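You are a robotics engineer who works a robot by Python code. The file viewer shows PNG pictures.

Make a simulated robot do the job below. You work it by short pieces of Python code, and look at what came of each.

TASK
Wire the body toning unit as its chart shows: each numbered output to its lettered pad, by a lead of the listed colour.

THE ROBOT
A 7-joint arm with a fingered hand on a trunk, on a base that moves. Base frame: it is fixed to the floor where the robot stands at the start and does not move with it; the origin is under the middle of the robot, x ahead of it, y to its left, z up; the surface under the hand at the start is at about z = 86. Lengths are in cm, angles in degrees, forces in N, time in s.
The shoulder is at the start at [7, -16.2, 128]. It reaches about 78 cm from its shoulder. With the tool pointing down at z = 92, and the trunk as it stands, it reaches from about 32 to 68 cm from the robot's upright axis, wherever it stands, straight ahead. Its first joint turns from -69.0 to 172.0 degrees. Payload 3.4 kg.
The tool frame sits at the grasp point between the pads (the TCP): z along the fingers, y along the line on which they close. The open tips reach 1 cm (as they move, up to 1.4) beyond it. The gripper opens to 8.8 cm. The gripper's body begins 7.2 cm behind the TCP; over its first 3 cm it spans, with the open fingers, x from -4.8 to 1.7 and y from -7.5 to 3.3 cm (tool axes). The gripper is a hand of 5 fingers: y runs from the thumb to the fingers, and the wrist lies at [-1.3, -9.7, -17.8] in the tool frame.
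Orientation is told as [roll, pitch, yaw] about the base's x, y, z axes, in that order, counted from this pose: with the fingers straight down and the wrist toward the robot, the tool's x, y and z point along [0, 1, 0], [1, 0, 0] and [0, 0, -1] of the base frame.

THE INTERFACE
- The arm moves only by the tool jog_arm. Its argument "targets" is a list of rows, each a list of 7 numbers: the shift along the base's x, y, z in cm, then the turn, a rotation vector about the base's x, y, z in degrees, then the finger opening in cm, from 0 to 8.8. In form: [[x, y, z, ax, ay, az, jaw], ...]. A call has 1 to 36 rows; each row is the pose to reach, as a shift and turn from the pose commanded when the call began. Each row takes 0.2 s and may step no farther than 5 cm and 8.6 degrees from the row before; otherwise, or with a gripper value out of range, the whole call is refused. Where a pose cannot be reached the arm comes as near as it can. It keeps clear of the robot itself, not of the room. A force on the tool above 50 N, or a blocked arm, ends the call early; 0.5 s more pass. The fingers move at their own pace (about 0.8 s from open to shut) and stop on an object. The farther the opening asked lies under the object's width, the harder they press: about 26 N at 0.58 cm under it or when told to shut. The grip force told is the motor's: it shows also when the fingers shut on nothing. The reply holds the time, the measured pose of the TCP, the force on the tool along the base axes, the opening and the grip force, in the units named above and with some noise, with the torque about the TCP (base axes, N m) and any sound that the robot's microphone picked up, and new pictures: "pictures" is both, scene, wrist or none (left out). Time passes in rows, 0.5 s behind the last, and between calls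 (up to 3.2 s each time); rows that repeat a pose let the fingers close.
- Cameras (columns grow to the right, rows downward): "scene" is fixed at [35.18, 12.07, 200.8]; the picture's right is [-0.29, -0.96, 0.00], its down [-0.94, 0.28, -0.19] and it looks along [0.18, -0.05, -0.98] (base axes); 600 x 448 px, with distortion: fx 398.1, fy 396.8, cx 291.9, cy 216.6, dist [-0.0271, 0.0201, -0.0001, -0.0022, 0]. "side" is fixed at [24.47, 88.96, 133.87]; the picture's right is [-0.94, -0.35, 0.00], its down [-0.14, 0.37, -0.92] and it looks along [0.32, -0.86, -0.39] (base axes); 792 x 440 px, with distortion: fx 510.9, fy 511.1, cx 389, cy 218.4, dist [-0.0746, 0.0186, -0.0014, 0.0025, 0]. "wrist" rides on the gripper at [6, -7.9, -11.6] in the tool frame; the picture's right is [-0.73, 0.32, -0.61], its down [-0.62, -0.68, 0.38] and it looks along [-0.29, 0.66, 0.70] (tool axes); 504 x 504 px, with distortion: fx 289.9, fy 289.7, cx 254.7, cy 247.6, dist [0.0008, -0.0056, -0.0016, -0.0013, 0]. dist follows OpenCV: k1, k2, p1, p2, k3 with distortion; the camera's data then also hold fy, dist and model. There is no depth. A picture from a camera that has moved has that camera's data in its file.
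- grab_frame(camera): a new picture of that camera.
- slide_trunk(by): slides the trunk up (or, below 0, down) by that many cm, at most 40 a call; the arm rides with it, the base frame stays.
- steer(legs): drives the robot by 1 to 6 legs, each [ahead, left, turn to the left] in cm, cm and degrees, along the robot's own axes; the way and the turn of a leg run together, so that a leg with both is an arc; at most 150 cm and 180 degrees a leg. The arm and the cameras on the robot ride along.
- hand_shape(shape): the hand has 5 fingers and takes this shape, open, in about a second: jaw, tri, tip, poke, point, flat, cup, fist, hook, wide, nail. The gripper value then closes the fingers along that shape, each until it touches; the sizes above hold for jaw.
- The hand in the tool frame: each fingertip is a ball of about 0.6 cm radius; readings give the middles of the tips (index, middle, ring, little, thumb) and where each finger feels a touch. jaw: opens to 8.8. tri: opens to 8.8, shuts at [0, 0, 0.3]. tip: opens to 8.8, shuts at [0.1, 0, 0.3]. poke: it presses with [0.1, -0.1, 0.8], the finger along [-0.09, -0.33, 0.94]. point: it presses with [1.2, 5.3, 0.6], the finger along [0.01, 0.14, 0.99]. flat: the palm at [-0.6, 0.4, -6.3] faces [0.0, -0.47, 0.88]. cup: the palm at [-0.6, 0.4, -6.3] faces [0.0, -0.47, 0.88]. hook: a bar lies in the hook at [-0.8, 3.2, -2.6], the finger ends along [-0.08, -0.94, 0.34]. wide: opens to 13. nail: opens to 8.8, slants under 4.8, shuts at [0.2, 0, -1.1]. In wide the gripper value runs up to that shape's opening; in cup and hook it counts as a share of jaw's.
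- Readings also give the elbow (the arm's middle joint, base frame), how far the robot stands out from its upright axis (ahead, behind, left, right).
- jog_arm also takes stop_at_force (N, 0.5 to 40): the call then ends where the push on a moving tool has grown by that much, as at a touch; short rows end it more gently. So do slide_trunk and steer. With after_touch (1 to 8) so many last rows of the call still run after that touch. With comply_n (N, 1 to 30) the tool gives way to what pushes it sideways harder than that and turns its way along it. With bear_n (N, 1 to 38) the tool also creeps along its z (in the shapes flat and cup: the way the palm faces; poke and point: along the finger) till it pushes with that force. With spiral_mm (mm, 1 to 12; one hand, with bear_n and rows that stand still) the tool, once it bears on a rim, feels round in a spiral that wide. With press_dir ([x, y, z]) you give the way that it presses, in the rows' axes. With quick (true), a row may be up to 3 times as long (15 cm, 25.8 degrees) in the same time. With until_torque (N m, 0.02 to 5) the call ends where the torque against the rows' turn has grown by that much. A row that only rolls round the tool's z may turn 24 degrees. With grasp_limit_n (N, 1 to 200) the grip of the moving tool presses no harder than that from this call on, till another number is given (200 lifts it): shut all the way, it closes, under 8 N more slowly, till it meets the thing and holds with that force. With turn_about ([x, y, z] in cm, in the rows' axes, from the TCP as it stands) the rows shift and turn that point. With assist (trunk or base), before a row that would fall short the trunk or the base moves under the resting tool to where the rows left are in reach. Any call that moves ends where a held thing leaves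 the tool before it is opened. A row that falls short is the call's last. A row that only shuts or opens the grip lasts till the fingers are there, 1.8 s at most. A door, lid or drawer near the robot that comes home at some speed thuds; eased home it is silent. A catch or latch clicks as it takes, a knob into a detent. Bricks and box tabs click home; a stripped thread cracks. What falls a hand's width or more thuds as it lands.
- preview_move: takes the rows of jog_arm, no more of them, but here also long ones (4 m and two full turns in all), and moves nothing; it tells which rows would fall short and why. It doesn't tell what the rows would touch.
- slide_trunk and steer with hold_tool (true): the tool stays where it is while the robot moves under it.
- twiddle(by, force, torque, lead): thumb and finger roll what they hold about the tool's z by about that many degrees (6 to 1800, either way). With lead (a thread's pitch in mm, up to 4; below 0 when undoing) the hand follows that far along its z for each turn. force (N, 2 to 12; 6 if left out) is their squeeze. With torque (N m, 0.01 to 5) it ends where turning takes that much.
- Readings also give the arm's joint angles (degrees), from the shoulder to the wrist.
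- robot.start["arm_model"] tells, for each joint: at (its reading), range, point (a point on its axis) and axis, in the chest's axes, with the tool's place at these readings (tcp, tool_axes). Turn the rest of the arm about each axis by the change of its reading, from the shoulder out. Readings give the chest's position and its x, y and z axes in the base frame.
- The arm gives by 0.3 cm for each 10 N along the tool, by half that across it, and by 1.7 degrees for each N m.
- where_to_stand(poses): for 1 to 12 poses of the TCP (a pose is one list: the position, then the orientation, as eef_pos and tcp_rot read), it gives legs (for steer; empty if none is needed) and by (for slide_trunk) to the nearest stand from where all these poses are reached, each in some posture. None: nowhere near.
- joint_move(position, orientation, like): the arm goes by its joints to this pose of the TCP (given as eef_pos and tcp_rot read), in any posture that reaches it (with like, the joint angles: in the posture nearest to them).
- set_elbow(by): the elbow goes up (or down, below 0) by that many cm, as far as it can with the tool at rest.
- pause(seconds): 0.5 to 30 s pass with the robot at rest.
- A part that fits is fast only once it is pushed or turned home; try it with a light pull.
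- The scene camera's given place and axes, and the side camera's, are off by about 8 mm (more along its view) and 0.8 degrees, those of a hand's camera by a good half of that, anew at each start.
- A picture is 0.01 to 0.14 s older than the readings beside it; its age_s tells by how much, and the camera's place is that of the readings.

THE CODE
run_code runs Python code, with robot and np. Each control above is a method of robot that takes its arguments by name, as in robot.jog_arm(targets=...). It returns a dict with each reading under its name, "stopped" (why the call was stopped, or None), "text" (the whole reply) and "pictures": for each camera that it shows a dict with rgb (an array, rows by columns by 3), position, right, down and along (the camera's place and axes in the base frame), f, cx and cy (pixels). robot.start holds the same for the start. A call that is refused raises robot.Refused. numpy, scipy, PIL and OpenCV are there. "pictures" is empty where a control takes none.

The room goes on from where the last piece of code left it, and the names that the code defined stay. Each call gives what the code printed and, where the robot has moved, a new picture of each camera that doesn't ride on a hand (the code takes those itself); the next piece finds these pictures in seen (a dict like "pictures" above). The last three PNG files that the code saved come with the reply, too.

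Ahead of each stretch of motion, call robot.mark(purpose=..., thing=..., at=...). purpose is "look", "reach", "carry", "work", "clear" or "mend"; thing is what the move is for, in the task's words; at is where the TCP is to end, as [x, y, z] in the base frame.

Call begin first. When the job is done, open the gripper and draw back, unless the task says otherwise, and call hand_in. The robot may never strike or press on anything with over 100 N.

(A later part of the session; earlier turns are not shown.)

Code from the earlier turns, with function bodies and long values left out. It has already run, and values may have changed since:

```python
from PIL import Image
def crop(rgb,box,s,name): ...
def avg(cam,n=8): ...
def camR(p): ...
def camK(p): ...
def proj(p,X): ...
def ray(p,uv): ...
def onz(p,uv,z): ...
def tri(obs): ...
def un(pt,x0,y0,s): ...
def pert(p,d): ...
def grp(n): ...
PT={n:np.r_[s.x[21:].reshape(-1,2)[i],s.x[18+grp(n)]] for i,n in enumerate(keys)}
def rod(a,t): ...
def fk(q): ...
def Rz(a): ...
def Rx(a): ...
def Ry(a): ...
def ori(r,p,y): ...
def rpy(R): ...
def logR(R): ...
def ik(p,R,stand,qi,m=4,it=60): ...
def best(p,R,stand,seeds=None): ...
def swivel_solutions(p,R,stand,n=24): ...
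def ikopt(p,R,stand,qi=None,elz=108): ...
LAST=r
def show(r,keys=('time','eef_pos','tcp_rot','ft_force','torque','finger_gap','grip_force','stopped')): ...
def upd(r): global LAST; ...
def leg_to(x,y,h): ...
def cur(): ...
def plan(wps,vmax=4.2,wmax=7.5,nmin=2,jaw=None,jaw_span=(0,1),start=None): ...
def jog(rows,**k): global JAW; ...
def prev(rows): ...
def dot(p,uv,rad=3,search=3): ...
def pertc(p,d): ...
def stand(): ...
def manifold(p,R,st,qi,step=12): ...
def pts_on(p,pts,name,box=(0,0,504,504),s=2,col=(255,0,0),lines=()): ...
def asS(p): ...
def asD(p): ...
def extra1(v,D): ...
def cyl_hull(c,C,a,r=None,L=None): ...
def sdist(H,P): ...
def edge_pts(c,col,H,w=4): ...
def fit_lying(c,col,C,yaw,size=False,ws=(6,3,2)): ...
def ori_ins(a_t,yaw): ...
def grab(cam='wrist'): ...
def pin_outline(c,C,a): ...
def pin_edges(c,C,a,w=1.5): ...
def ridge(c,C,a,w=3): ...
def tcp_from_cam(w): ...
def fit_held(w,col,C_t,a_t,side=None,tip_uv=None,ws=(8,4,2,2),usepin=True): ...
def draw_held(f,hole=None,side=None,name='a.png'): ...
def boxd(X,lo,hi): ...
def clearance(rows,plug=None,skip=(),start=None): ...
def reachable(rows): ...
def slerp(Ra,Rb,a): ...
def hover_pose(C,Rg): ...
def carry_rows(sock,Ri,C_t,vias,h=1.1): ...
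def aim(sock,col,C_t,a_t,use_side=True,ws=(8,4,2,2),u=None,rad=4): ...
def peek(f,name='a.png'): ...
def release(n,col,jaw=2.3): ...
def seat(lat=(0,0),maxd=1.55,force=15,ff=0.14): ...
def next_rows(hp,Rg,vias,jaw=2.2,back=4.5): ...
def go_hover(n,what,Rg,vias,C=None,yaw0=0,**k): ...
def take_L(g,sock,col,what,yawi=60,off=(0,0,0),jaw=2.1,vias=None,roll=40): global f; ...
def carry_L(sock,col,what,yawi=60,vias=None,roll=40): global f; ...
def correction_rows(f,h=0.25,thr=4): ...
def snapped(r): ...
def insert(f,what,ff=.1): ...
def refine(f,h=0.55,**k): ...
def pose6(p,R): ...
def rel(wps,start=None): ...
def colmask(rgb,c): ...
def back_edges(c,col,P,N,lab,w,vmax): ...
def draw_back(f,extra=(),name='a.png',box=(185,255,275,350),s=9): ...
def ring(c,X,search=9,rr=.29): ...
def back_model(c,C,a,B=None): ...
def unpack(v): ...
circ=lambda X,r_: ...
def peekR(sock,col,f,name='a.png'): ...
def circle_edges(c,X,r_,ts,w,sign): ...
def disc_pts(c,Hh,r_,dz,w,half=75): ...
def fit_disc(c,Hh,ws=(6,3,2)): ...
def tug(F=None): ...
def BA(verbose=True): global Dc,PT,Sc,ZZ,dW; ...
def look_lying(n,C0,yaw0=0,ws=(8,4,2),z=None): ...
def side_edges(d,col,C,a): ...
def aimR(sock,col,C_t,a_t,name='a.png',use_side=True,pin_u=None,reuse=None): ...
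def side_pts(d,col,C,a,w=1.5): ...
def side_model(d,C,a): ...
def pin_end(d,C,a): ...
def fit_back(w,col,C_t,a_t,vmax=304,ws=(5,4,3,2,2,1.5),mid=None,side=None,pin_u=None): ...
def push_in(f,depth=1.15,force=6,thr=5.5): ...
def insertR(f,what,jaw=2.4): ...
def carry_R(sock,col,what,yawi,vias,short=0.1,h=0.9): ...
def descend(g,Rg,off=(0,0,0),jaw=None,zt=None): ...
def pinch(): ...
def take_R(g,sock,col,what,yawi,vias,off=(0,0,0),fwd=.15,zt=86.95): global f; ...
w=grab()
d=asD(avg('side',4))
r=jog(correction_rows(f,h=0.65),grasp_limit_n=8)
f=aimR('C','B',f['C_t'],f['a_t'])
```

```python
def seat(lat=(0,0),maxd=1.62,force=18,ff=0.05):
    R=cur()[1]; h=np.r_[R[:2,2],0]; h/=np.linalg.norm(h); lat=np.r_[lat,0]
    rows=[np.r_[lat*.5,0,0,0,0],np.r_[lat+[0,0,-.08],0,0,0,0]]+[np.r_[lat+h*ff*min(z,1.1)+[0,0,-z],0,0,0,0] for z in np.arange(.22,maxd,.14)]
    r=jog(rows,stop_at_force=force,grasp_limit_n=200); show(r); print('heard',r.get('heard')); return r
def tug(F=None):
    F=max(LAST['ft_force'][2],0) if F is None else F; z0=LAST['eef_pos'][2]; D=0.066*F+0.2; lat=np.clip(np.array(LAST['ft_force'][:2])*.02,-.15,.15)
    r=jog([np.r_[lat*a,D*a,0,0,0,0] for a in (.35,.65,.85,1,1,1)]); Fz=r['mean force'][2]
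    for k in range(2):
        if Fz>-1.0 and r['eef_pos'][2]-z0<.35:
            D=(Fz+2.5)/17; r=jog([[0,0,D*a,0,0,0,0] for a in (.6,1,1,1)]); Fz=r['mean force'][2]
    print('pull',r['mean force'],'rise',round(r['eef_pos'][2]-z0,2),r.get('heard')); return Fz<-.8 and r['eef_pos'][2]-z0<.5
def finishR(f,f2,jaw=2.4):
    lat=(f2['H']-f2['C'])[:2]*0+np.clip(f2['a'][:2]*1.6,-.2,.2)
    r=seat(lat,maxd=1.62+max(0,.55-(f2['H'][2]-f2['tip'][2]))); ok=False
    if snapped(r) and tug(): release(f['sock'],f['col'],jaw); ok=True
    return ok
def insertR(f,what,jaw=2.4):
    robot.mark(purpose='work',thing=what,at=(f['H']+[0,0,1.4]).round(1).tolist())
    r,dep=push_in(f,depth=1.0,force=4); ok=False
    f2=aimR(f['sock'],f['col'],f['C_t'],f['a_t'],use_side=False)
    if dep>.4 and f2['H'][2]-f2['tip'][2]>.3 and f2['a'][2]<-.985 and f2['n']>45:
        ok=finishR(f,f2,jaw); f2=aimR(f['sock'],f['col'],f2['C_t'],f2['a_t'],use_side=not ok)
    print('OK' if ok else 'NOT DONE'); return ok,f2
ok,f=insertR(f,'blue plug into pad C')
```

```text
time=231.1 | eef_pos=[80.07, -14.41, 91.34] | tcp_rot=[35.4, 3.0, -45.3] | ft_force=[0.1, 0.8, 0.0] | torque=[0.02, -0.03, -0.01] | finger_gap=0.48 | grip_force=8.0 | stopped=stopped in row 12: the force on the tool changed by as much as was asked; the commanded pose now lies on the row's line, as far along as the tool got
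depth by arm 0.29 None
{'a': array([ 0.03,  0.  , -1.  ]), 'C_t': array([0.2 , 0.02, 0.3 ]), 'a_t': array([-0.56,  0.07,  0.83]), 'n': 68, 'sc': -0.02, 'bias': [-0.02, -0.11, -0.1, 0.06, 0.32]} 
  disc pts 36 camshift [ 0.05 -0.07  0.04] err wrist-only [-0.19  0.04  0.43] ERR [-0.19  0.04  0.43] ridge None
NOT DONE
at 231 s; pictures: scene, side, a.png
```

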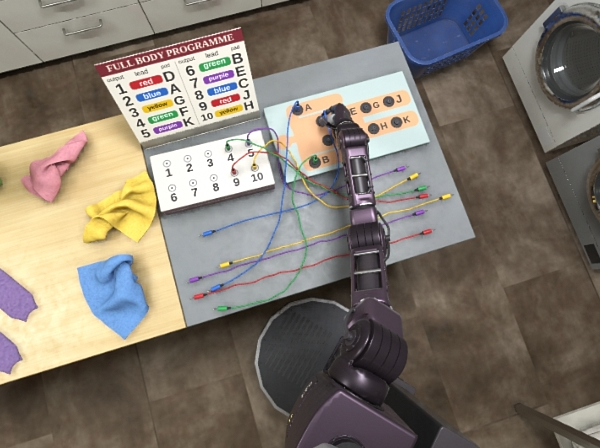

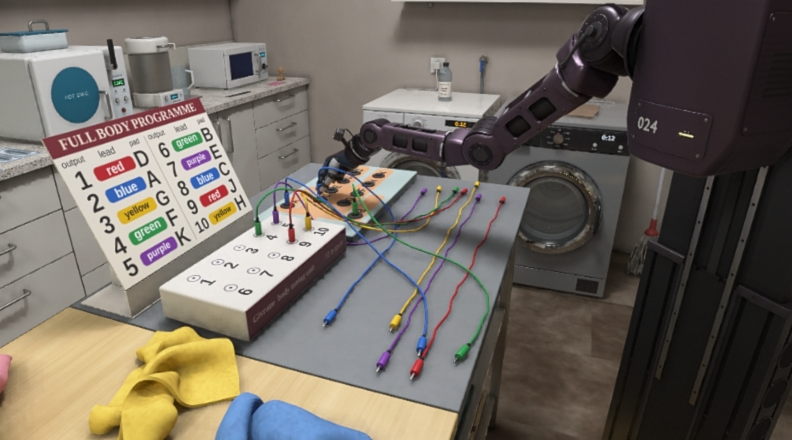

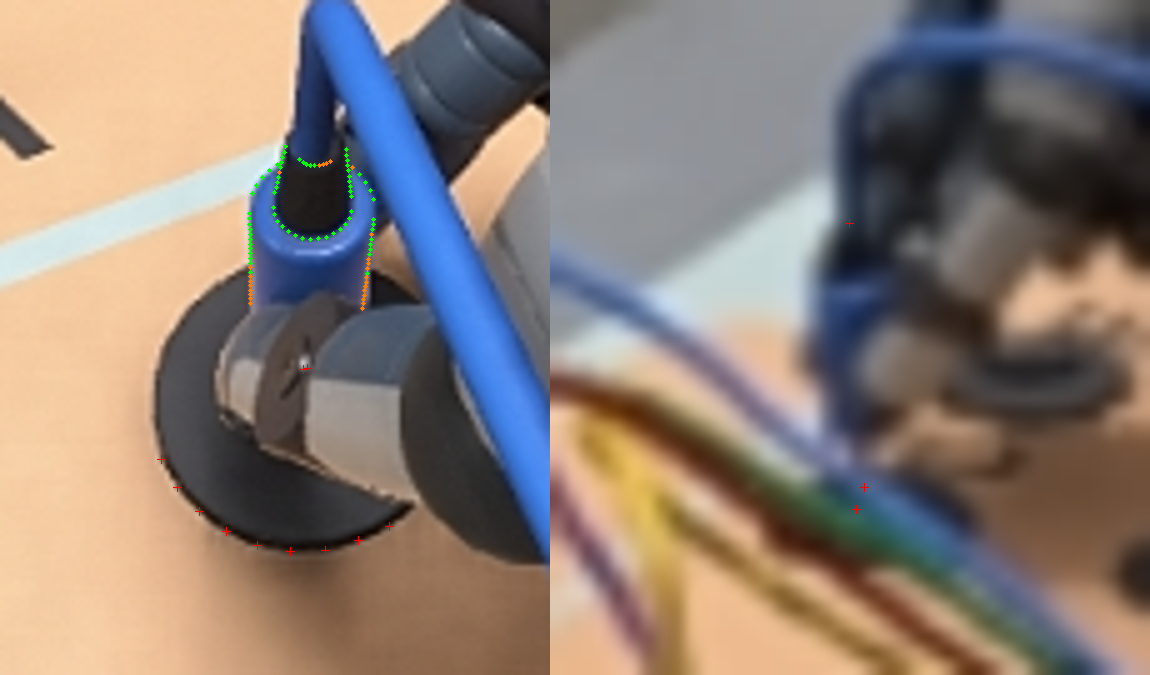

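```python
r=seat((0.03,0),maxd=1.15,force=11); f2=aimR('C','B',f['C_t'],f['a_t'],use_side=False,name='b.png'); ok=False
if f2['H'][2]-f2['tip'][2]>.55 and f2['a'][2]<-.99 and f2['n']>45:
    if not snapped(r): r=seat(np.clip(f2['a'][:2]*1.6,-.2,.2),maxd=1.4 if r['stopped'] else .9,force=16 if r['stopped'] else 11)
    if snapped(r) and tug(): release('C','B',2.4); ok=True
f=aimR('C','B',f2['C_t'],f2['a_t'],use_side=False); print(ok)
```

```text
time=233.2 | eef_pos=[80.13, -14.28, 90.69] | tcp_rot=[35.7, 2.8, -45.3] | ft_force=[-0.9, -0.5, 10.2] | torque=[0.01, -0.03, 0.02] | finger_gap=0.49 | grip_force=25.7 | stopped=None
heard None
{'a': array([-0.02, -0.  , -1.  ]), 'C_t': array([0.18, 0.02, 0.18]), 'a_t': array([-0.6 ,  0.03,  0.8 ]), 'n': 67, 'sc': -0.003, 'bias': [0.0, -0.03, -0.12, -0.05, 1.1]} 
  disc pts 34 camshift [ 0.02 -0.09  0.03] err wrist-only [0.02 0.01 0.78] ERR [0.02 0.01 0.78] ridge None
time=234.8 | eef_pos=[80.11, -14.33, 90.15] | tcp_rot=[35.8, 2.5, -45.3] | ft_force=[-2.2, 0.7, 15.8] | torque=[0.04, 0.05, 0.02] | finger_gap=0.54 | grip_force=26.3 | stopped=None
heard snap
pull [-1.34, -0.36, -2.18] rise 0.34 None
time=238.1 | eef_pos=[80.16, -14.02, 90.52] | tcp_rot=[35.3, 2.9, -45.2] | ft_force=[0.2, 0.1, -1.1] | torque=[0.02, -0.02, 0.02] | finger_gap=2.37 | grip_force=0.1 | stopped=None
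{'a': array([ 0.02, -0.01, -1.  ]), 'C_t': array([0.07, 0.07, 0.12]), 'a_t': array([-0.57,  0.08,  0.82]), 'n': 71, 'sc': -0.012, 'bias': [0.22, -0.1, -0.16, -0.16, 0.51]} 
  disc pts 2 camshift [0. 0. 0.] err wrist-only [-0.09 -0.11  1.2 ] ERR [-0.09 -0.11  1.2 ] ridge None
True
at 238 s; pictures: scene, side, b.png, a.png
```

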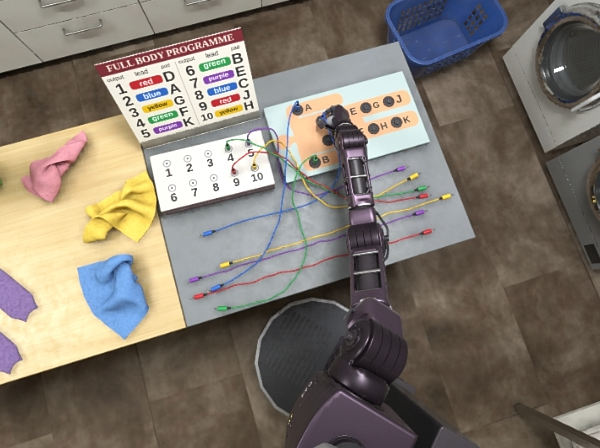

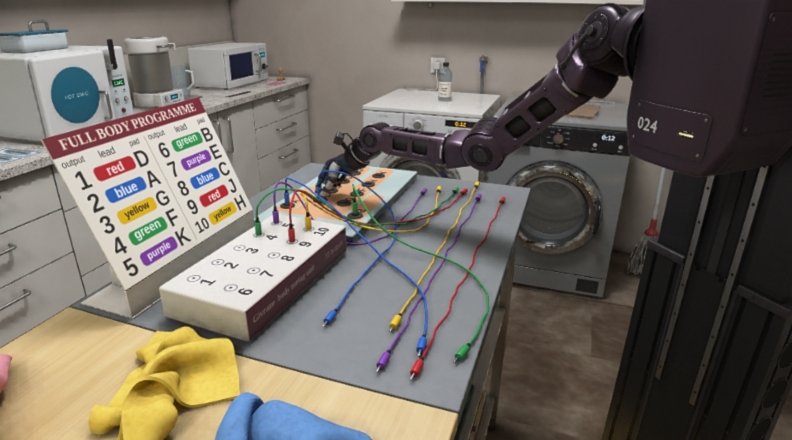

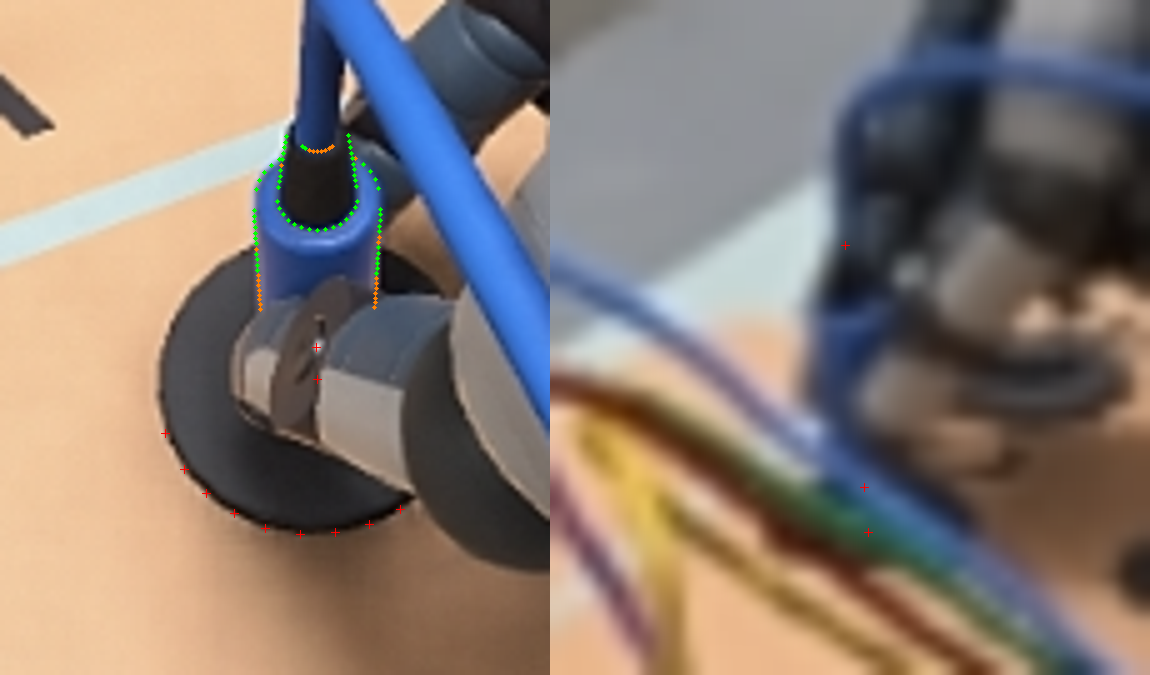

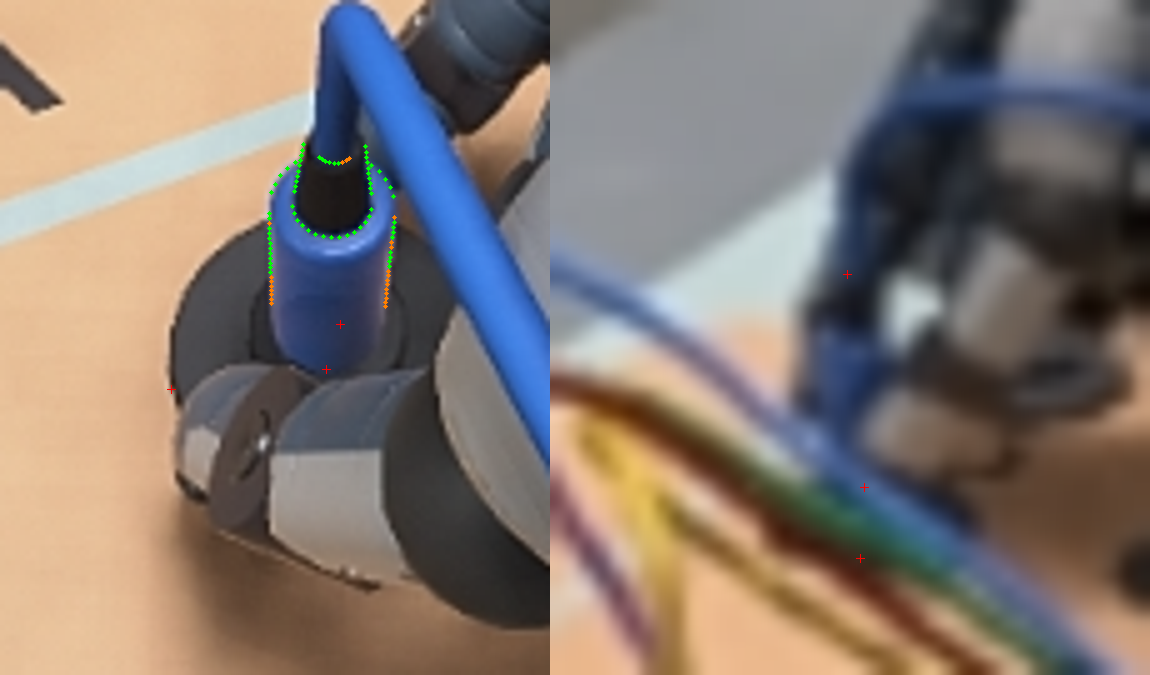

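```python
def go_hover2(n,what,Rg,vias,C=None,yaw0=0,back=3.5,jaw=2.4,pre=4.0):
    C=PT[n] if C is None else np.array(C); hp=hover_pose(C,Rg); p,R=cur()
    wps=[(p-R[:,2]*back+[0,0,.5],R)]+[(np.array(v[0],float),slerp(R,Rg,v[1])) for v in vias]+[(hp+[0,0,pre]-np.r_[Rg[:2,2],0]*1.0,slerp(R,Rg,.94)),(hp,Rg)]
    rows=plan(wps,jaw=jaw,jaw_span=(.4,.8)); cl=clearance(rows[2:]); print(len(rows),cl)
    if reachable(rows) and all(v[0]>.2 for v in cl.values()):
        robot.mark(purpose='reach',thing=what,at=(C+[0,0,.4]).round(1).tolist())
        r=jog(rows); show(r); print(r['joint angles'],r['elbow'],r.get('heard')); return look_lying(n,C,yaw0)
    print('NOT MOVED')
p,R=cur()
g=go_hover2('R2R','red lead, plug for pad D',ori(-45,0,-1),[(p-R[:,2]*7+R[:,1]*4+[0,0,2],.05),([66,-31,102],.35),([50,-36,98],.72)])
```

```text
18 {}
time=242.7 | eef_pos=[38.04, -32.06, 89.34] | tcp_rot=[-44.6, -0.4, -0.8] | ft_force=[0.2, -0.4, 0.3] | torque=[0.04, 0.04, -0.02] | finger_gap=2.36 | grip_force=0.2 | stopped=None
[-55.3, 0.2, 50.7, 120.9, -11.0, -47.8, 10.1] [2.86, -18.58, 109.24] None
R2R at [ 38.86 -33.74  86.63] yaw -1.9 inliers 77 expected [ 38.79 -33.68  86.63]
at 243 s; pictures: scene, side, a.png
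```

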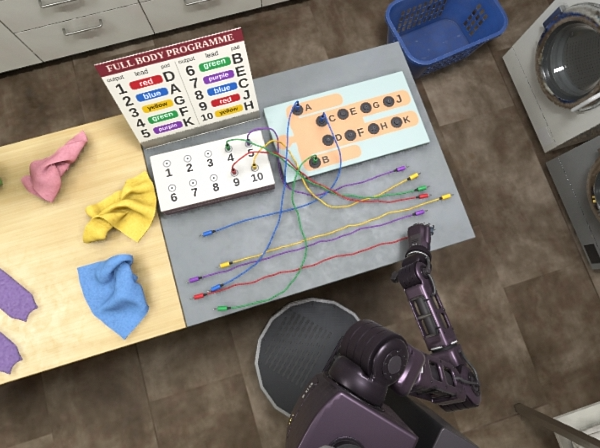

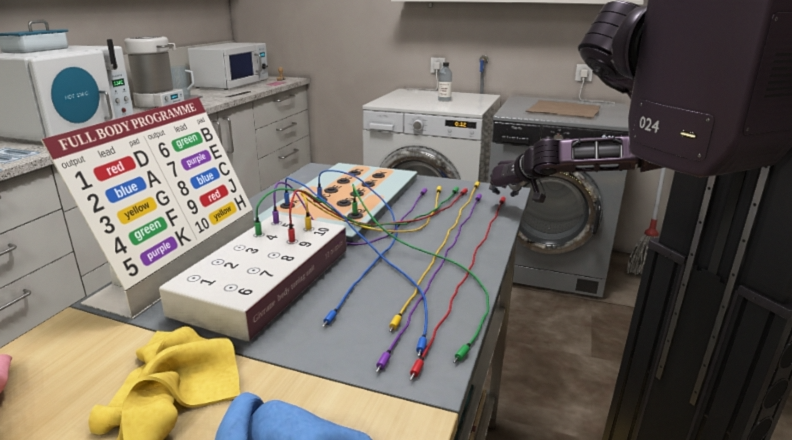

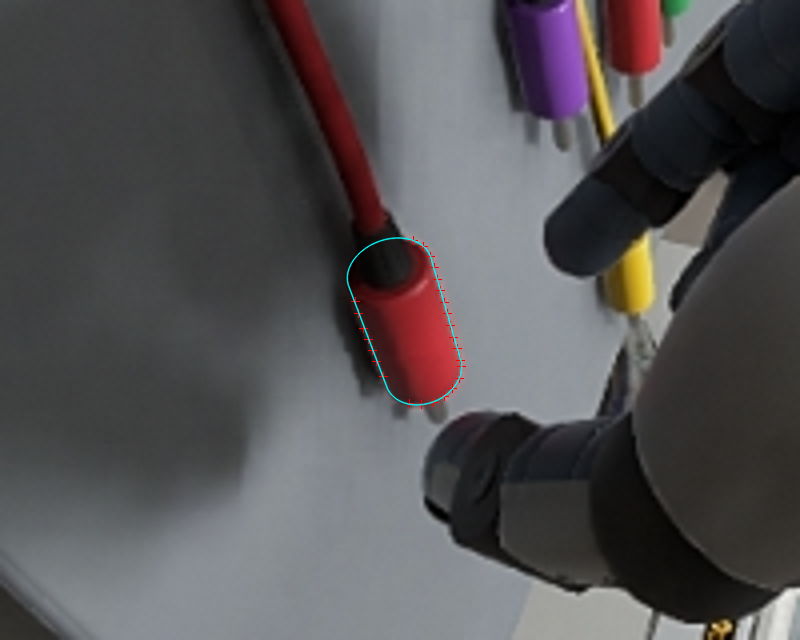

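```python
LIM=13
def pinch():
    r=jog([[0,0,0,0,0,0,0.0]]*2,grasp_limit_n=LIM); show(r); a,b=np.array(r['fingertips'][0]),np.array(r['fingertips'][4]); T=r.get('touch'); print('touch',T,a,b)
    return 1.5<a[1]-b[1]<2.7 and r['grip_force']>2.5 and abs(a[0]-b[0])<.35 and abs(a[2]-b[2])<.35
take_R(g,'D','R','red lead, plug to pad D',-55,lambda p:[(p+[4,5,8.5],.12),([57,-20,102],.55),([69,-13,102],.88)])
print(LAST['fingertips'][0],LAST['fingertips'][4])
```

```text
time=245.3 | eef_pos=[38.79, -33.84, 87.03] | tcp_rot=[-45.3, 0.4, -1.9] | ft_force=[-0.3, -0.6, -0.1] | torque=[0.02, 0.0, 0.0] | finger_gap=2.36 | grip_force=0.0 | stopped=None
touch None None
time=247.6 | eef_pos=[38.78, -33.83, 87.07] | tcp_rot=[-45.3, 0.4, -1.9] | ft_force=[-0.1, -0.9, 1.5] | torque=[-0.01, -0.02, 0.0] | finger_gap=0.76 | grip_force=13.4 | stopped=None
touch [[0.23, 0.56, 0.35], None, None, None, [0.1, -0.68, 0.24]] [0.17 1.   0.3 ] [ 0.17 -1.    0.23]
20 {'board': (1.8, 16, 21)}
time=252.3 | eef_pos=[73.54, -14.23, 92.49] | tcp_rot=[43.6, 0.1, -55.4] | ft_force=[-0.9, -0.3, -0.6] | torque=[0.01, 0.01, -0.03] | finger_gap=0.67 | grip_force=13.1 | stopped=None
[-15.0, 40.2, 32.5, 84.3, 10.2, -45.5, 97.5] [31.24, -18.18, 105.65] None
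  side outline residuals [ 0.1  -0.38 -0.06  0.46  0.08   nan -0.1 ]
{'a': array([ 0.05, -0.1 , -0.99]), 'C_t': array([ 0.45, -0.05,  0.23]), 'a_t': array([-0.7 ,  0.11,  0.71]), 'n': 68, 'sc': -0.01, 'bias': [0.04, -0.01, -0.06, -0.14, 0.68]} 
  disc pts 39 camshift [-0.16 -0.12 -0.05] err wrist-only [-0.12  0.1  -1.07] ERR [-0.15  0.11 -1.09] ridge 16
[0.17, 1.0, 0.3] [-0.02, -0.92, 0.16]
at 252 s; pictures: scene, side, a.png
```

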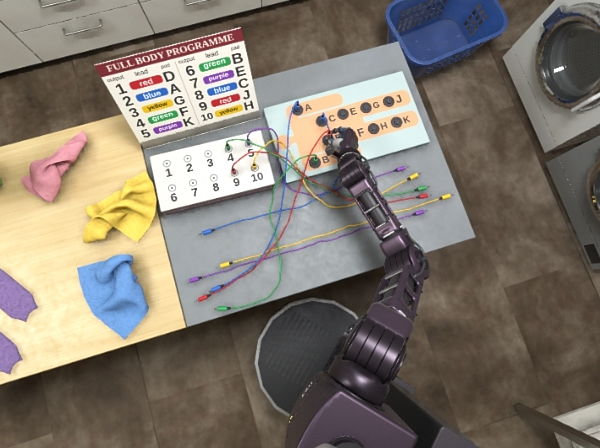

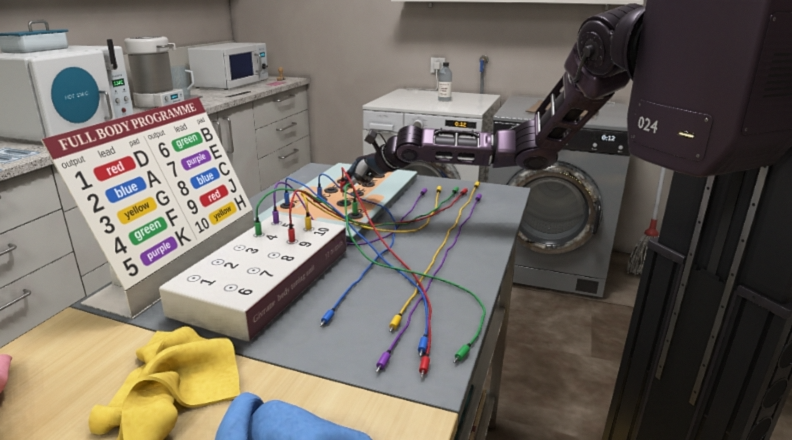

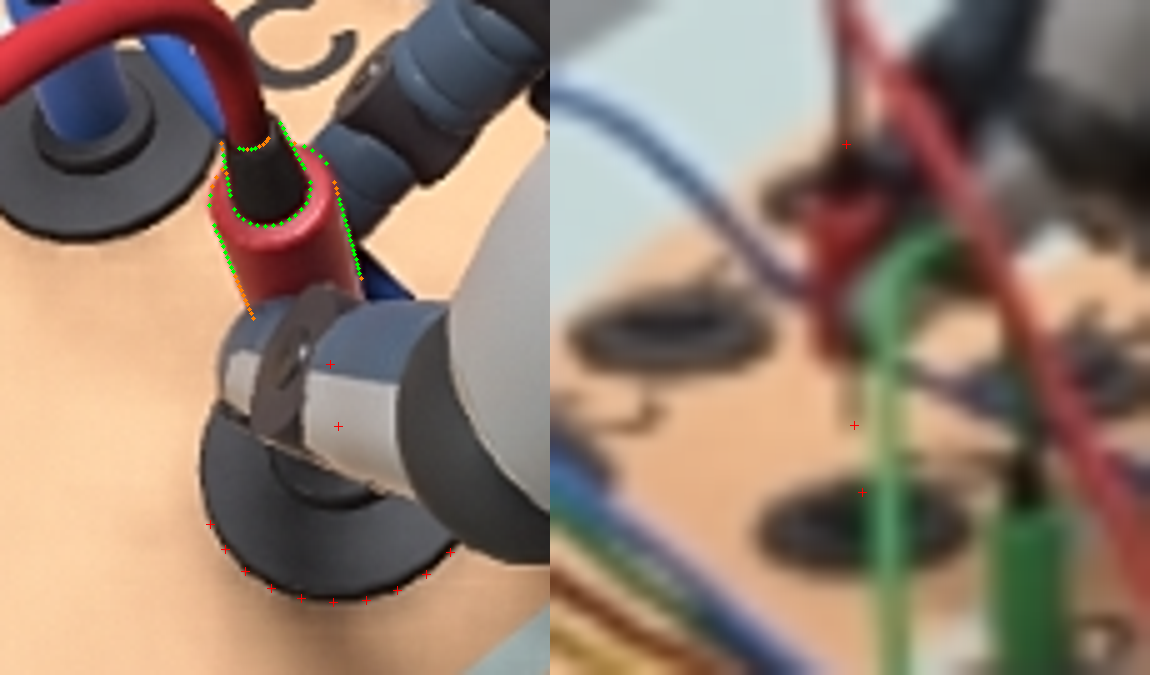

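```python
f['H']=f['H']+[-.05,-.03,0]
r=jog(correction_rows(f,h=0.6),grasp_limit_n=7); show(r); print(r['fingertips'][0],r['fingertips'][4])
f=aimR('D','R',f['C_t'],f['a_t'])
```

```text
time=253.4 | eef_pos=[73.4, -14.32, 91.8] | tcp_rot=[44.4, 6.6, -55.2] | ft_force=[-0.1, 0.3, 0.2] | torque=[0.0, 0.03, 0.03] | finger_gap=0.64 | grip_force=7.4 | stopped=None
[0.09, 0.93, 0.37] [-0.08, -1.19, 0.15]
  side outline residuals [-0.2  -0.19  0.01  0.72  0.02   nan -0.02]
{'a': array([-0.06,  0.02, -1.  ]), 'C_t': array([ 0.34, -0.04,  0.25]), 'a_t': array([-0.73,  0.06,  0.68]), 'n': 70, 'sc': -0.012, 'bias': [0.05, -0.06, -0.04, -0.07, 0.21]} 
  disc pts 30 camshift [-0.03 -0.05 -0.  ] err wrist-only [ 0.32 -0.05 -0.35] ERR [ 0.31 -0.04 -0.36] ridge 7
at 253 s; pictures: scene, side, a.png
```

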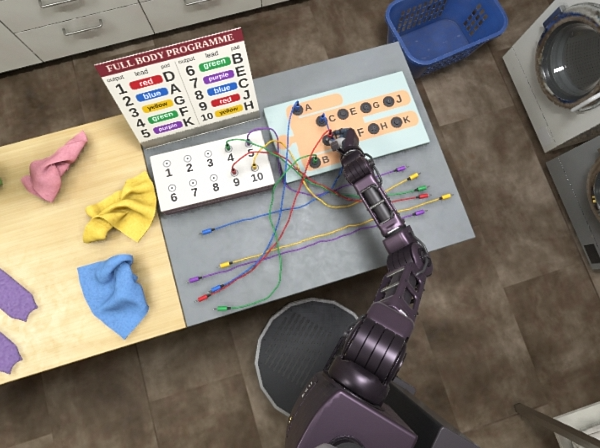

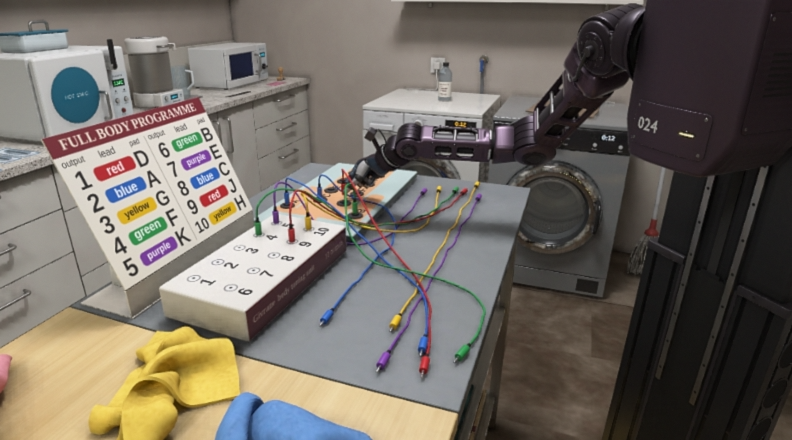

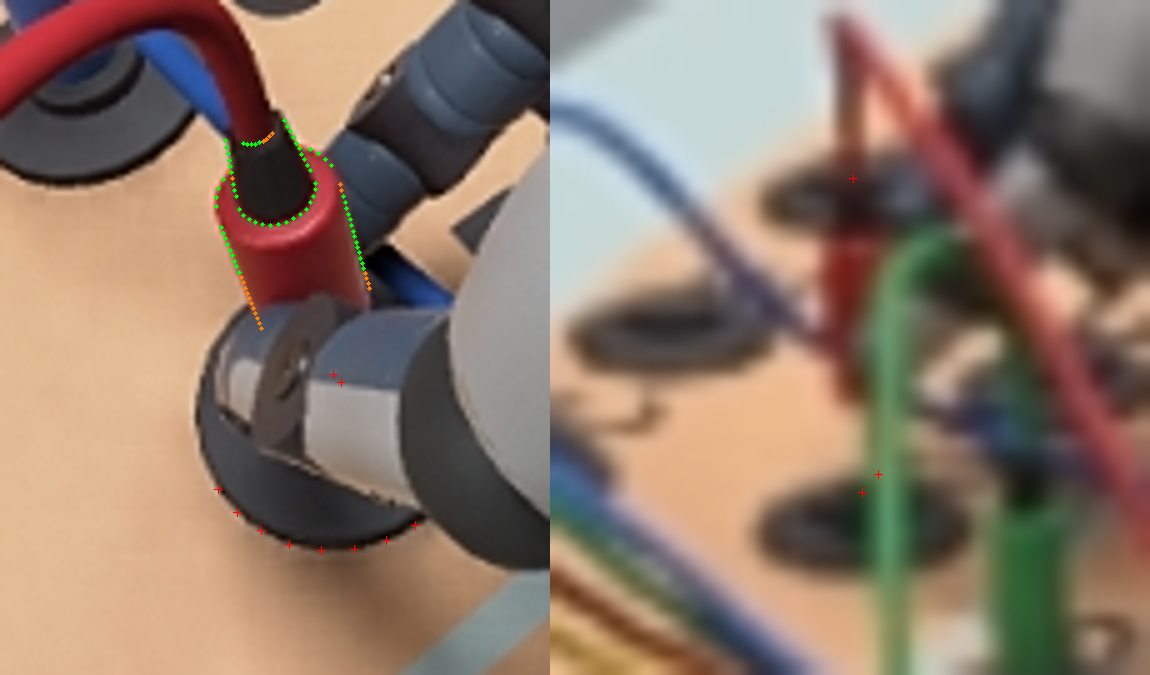

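```python
r=jog(correction_rows(f,h=0.36,thr=6)); show(r); print(r['fingertips'][0],r['fingertips'][4])
f=aimR('D','R',f['C_t'],f['a_t'])
```

```text
time=254.3 | eef_pos=[73.57, -14.38, 91.88] | tcp_rot=[44.4, 6.6, -55.2] | ft_force=[-0.6, 0.6, 0.1] | torque=[0.02, 0.03, -0.01] | finger_gap=0.72 | grip_force=6.8 | stopped=None
[0.08, 0.93, 0.34] [-0.08, -1.19, 0.15]
  side outline residuals [-0.4  -0.19 -0.19  0.62  0.12   nan  0.18]
{'a': array([-0.02,  0.  , -1.  ]), 'C_t': array([ 0.36, -0.  ,  0.29]), 'a_t': array([-0.71,  0.1 ,  0.7 ]), 'n': 70, 'sc': -0.01, 'bias': [0.08, -0.16, -0.1, -0.08, 0.31]} 
  disc pts 31 camshift [-0.11 -0.02 -0.05] err wrist-only [ 0.05 -0.06 -0.54] ERR [-0.04 -0.03 -0.49] ridge 24
at 254 s; pictures: scene, side, a.png
```

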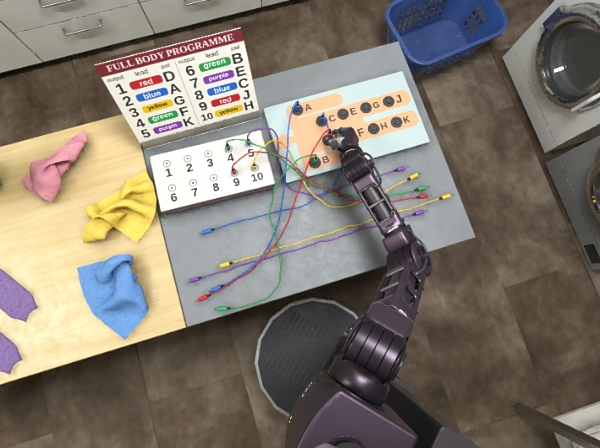

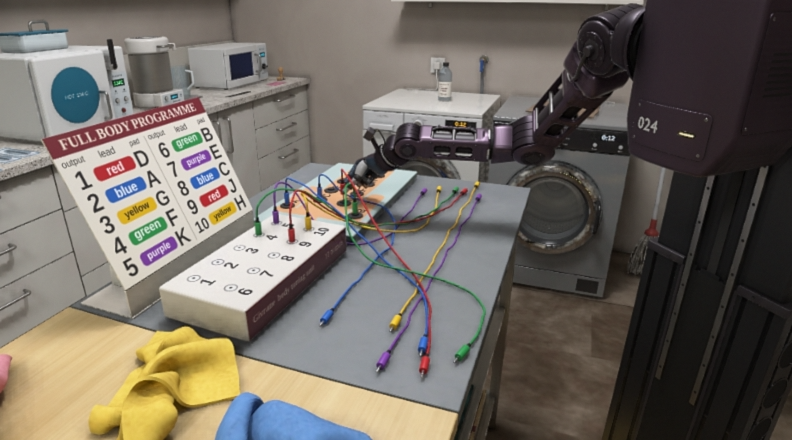

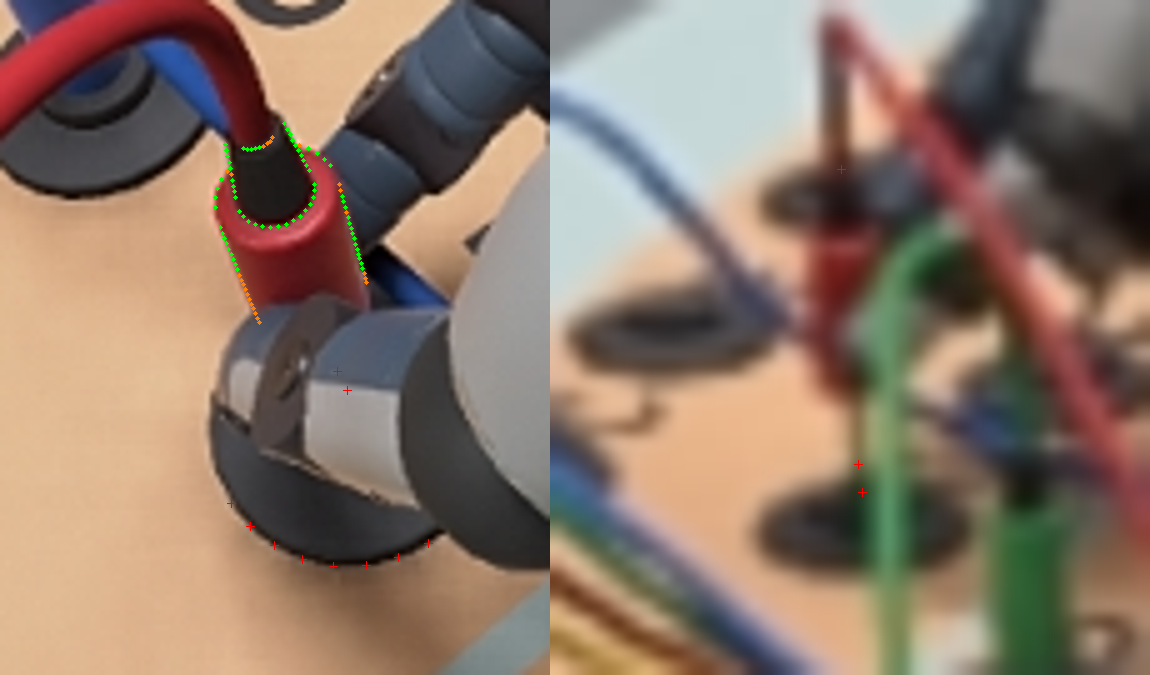

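```python
def insertR(f,what,jaw=2.4):
    robot.mark(purpose='work',thing=what,at=(f['H']+[0,0,1.4]).round(1).tolist())
    r,dep=push_in(f,depth=1.05,force=4); ok=False
    f2=aimR(f['sock'],f['col'],f['C_t'],f['a_t'],use_side=False,name='b.png'); d2=f2['H'][2]-f2['tip'][2]
    if dep>.27 and dep+d2>.6 and f2['a'][2]<-.988 and f2['n']>45:
        r=seat(np.clip(f2['a'][:2]*1.2,-.12,.12),maxd=2.15-min(dep,.6)*.6,force=19)
        if snapped(r) and tug(): release(f['sock'],f['col'],jaw); ok=True
        f2=aimR(f['sock'],f['col'],f2['C_t'],f2['a_t'],use_side=False)
    print('OK' if ok else 'NOT DONE'); return ok,f2
f['H']=f['H']+[.02,0,0]
ok,f=insertR(f,'red plug into pad D')
```

```text
time=257.0 | eef_pos=[73.54, -14.33, 91.09] | tcp_rot=[44.4, 6.6, -55.2] | ft_force=[-0.6, -0.2, 1.5] | torque=[0.0, 0.0, 0.01] | finger_gap=0.75 | grip_force=7.1 | stopped=stopped in row 11: the force on the tool changed by as much as was asked; the commanded pose now lies on the row's line, as far along as the tool got
depth by arm 0.3 None
{'a': array([-0.09, -0.  , -1.  ]), 'C_t': array([ 0.41, -0.08,  0.21]), 'a_t': array([-0.75,  0.06,  0.66]), 'n': 68, 'sc': -0.012, 'bias': [-0.01, 0.05, -0.05, -0.07, 0.31]} 
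  disc pts 30 camshift [-0.04  0.02 -0.02] err wrist-only [0.08 0.03 0.21] ERR [0.08 0.03 0.21] ridge None
NOT DONE
at 257 s; pictures: scene, side, b.png
```

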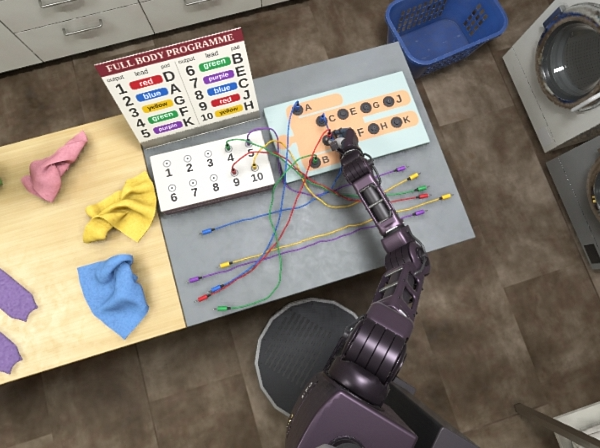

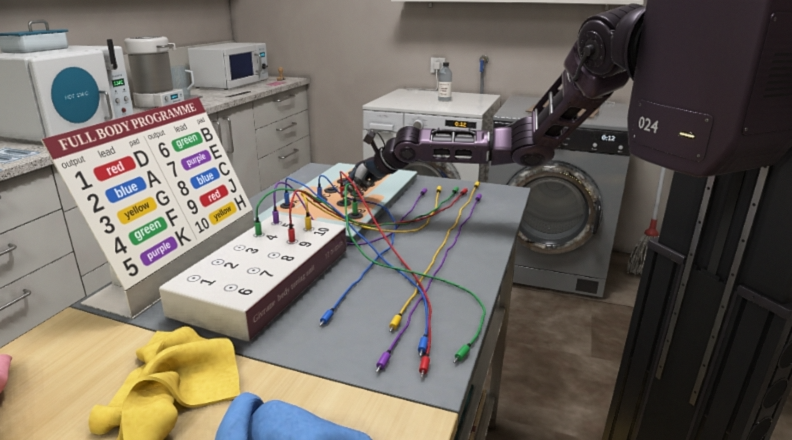

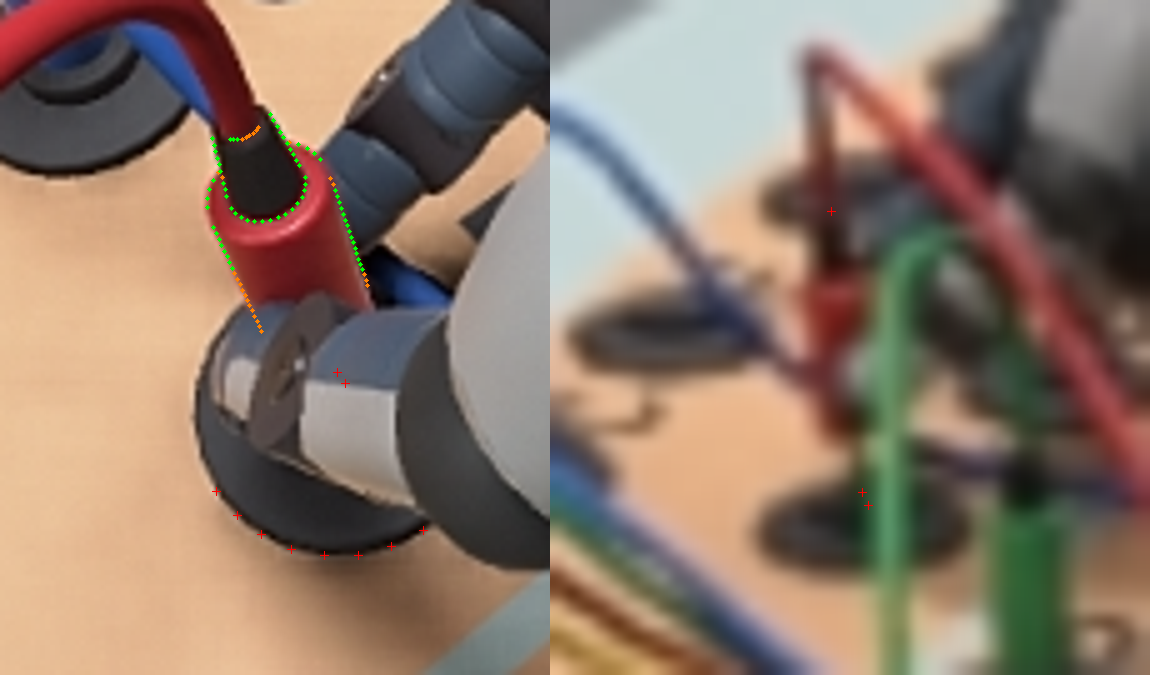

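```python
import inspect
f=aimR('D','R',f['C_t'],f['a_t'],use_side=False)
print(f['H']-f['tip'], LAST['ft_force'], LAST['eef_pos'], LAST['fingertips'])
w=grab(); pts_on(w,[],'b.png',(0,0,504,504),2)
```

```text
{'a': array([-0.09, -0.  , -1.  ]), 'C_t': array([ 0.41, -0.08,  0.21]), 'a_t': array([-0.75,  0.06,  0.65]), 'n': 69, 'sc': -0.012, 'bias': [-0.03, 0.05, -0.04, -0.07, 0.14]} 
  disc pts 30 camshift [-0.04  0.02 -0.02] err wrist-only [0.08 0.03 0.22] ERR [0.08 0.03 0.22] ridge None
[0.08 0.03 0.22] [-0.6, -0.2, 1.5] [73.54, -14.33, 91.09] [[0.08, 0.93, 0.34], [-0.69, -0.18, -5.03], [-2.03, -0.4, -5.49], [-3.08, -0.49, -5.83], [-0.05, -1.08, 0.25]]
at 257 s; pictures: a.png, b.png
```

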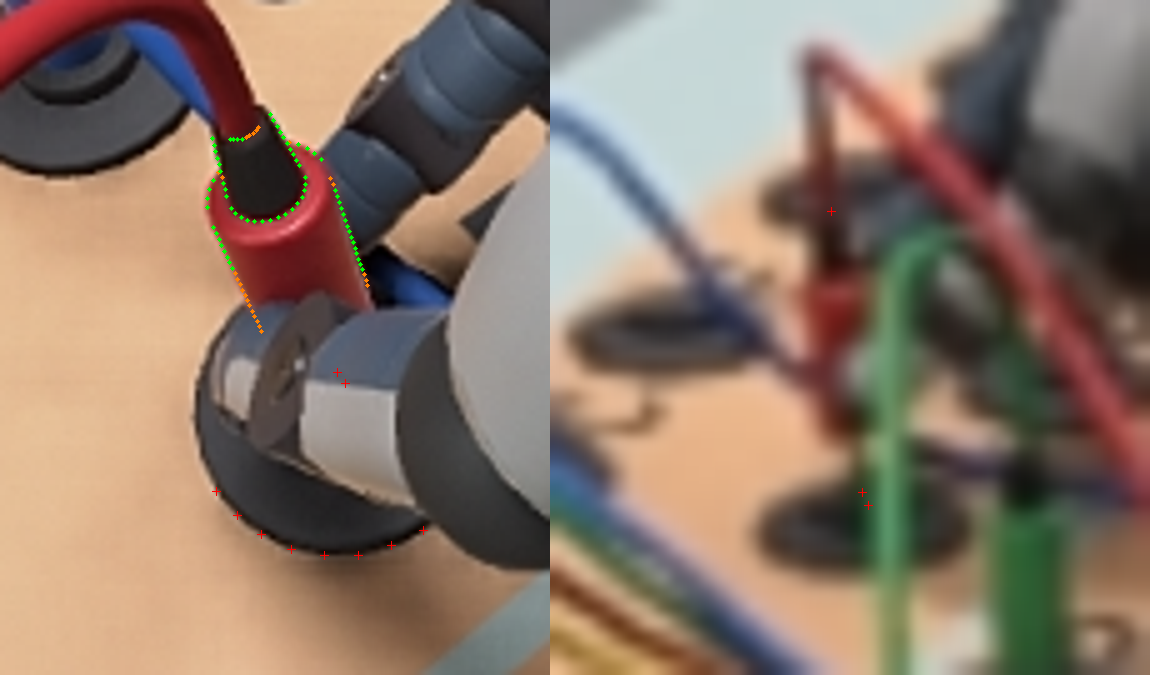

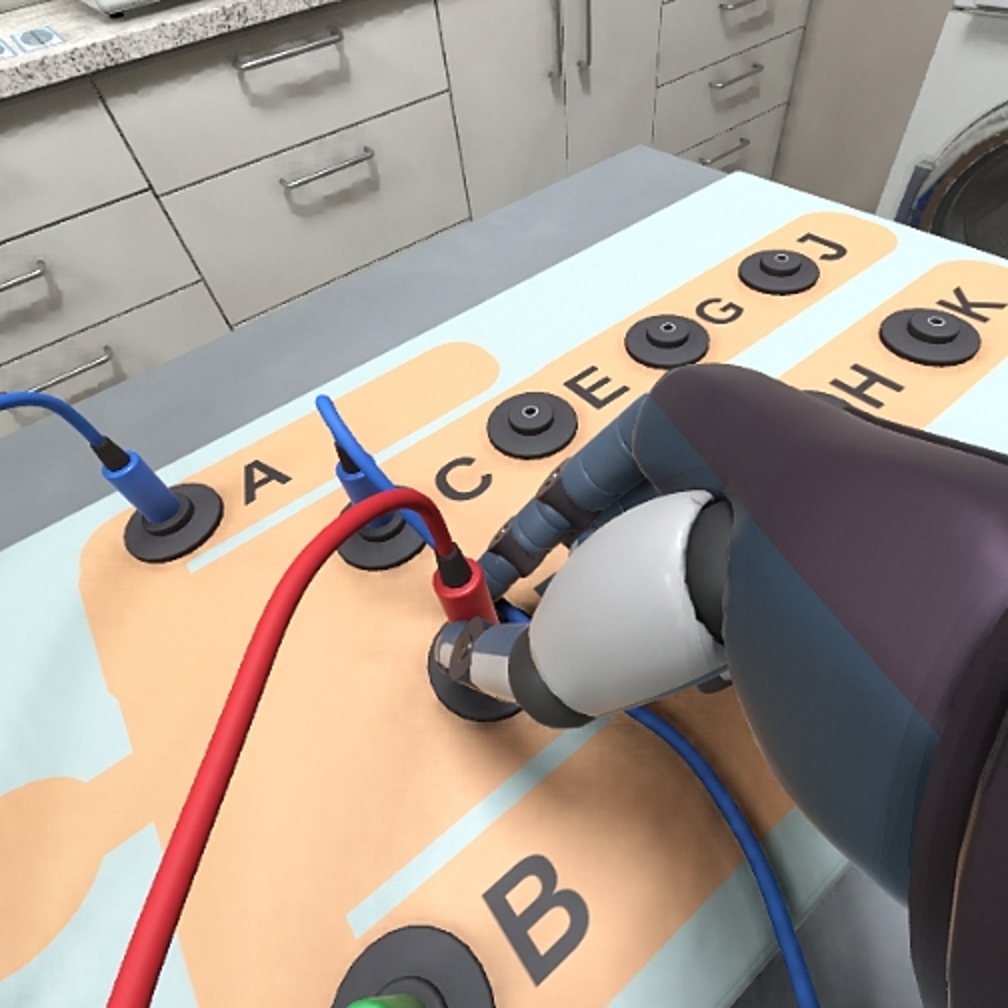

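```python
robot.mark(purpose='work',thing='red lead plug into pad D',at=[73.5,-14.3,90.3])
r=seat((-0.11,0),maxd=1.15,force=11)
f=aimR('D','R',f['C_t'],f['a_t'],use_side=False)
```

```text
time=259.1 | eef_pos=[73.53, -14.42, 90.62] | tcp_rot=[45.0, 6.4, -55.0] | ft_force=[-0.3, 0.0, 7.9] | torque=[0.01, -0.05, 0.0] | finger_gap=0.5 | grip_force=25.9 | stopped=None
heard None
{'a': array([-0.02,  0.01, -1.  ]), 'C_t': array([ 0.46, -0.05,  0.12]), 'a_t': array([-0.71,  0.09,  0.7 ]), 'n': 75, 'sc': -0.011, 'bias': [0.02, -0.01, -0.04, -0.05, 0.12]} 
  disc pts 28 camshift [ 0.05 -0.08  0.04] err wrist-only [-0.    0.07  0.78] ERR [-0.    0.07  0.78] ridge None
at 259 s; pictures: scene, side, a.png
```

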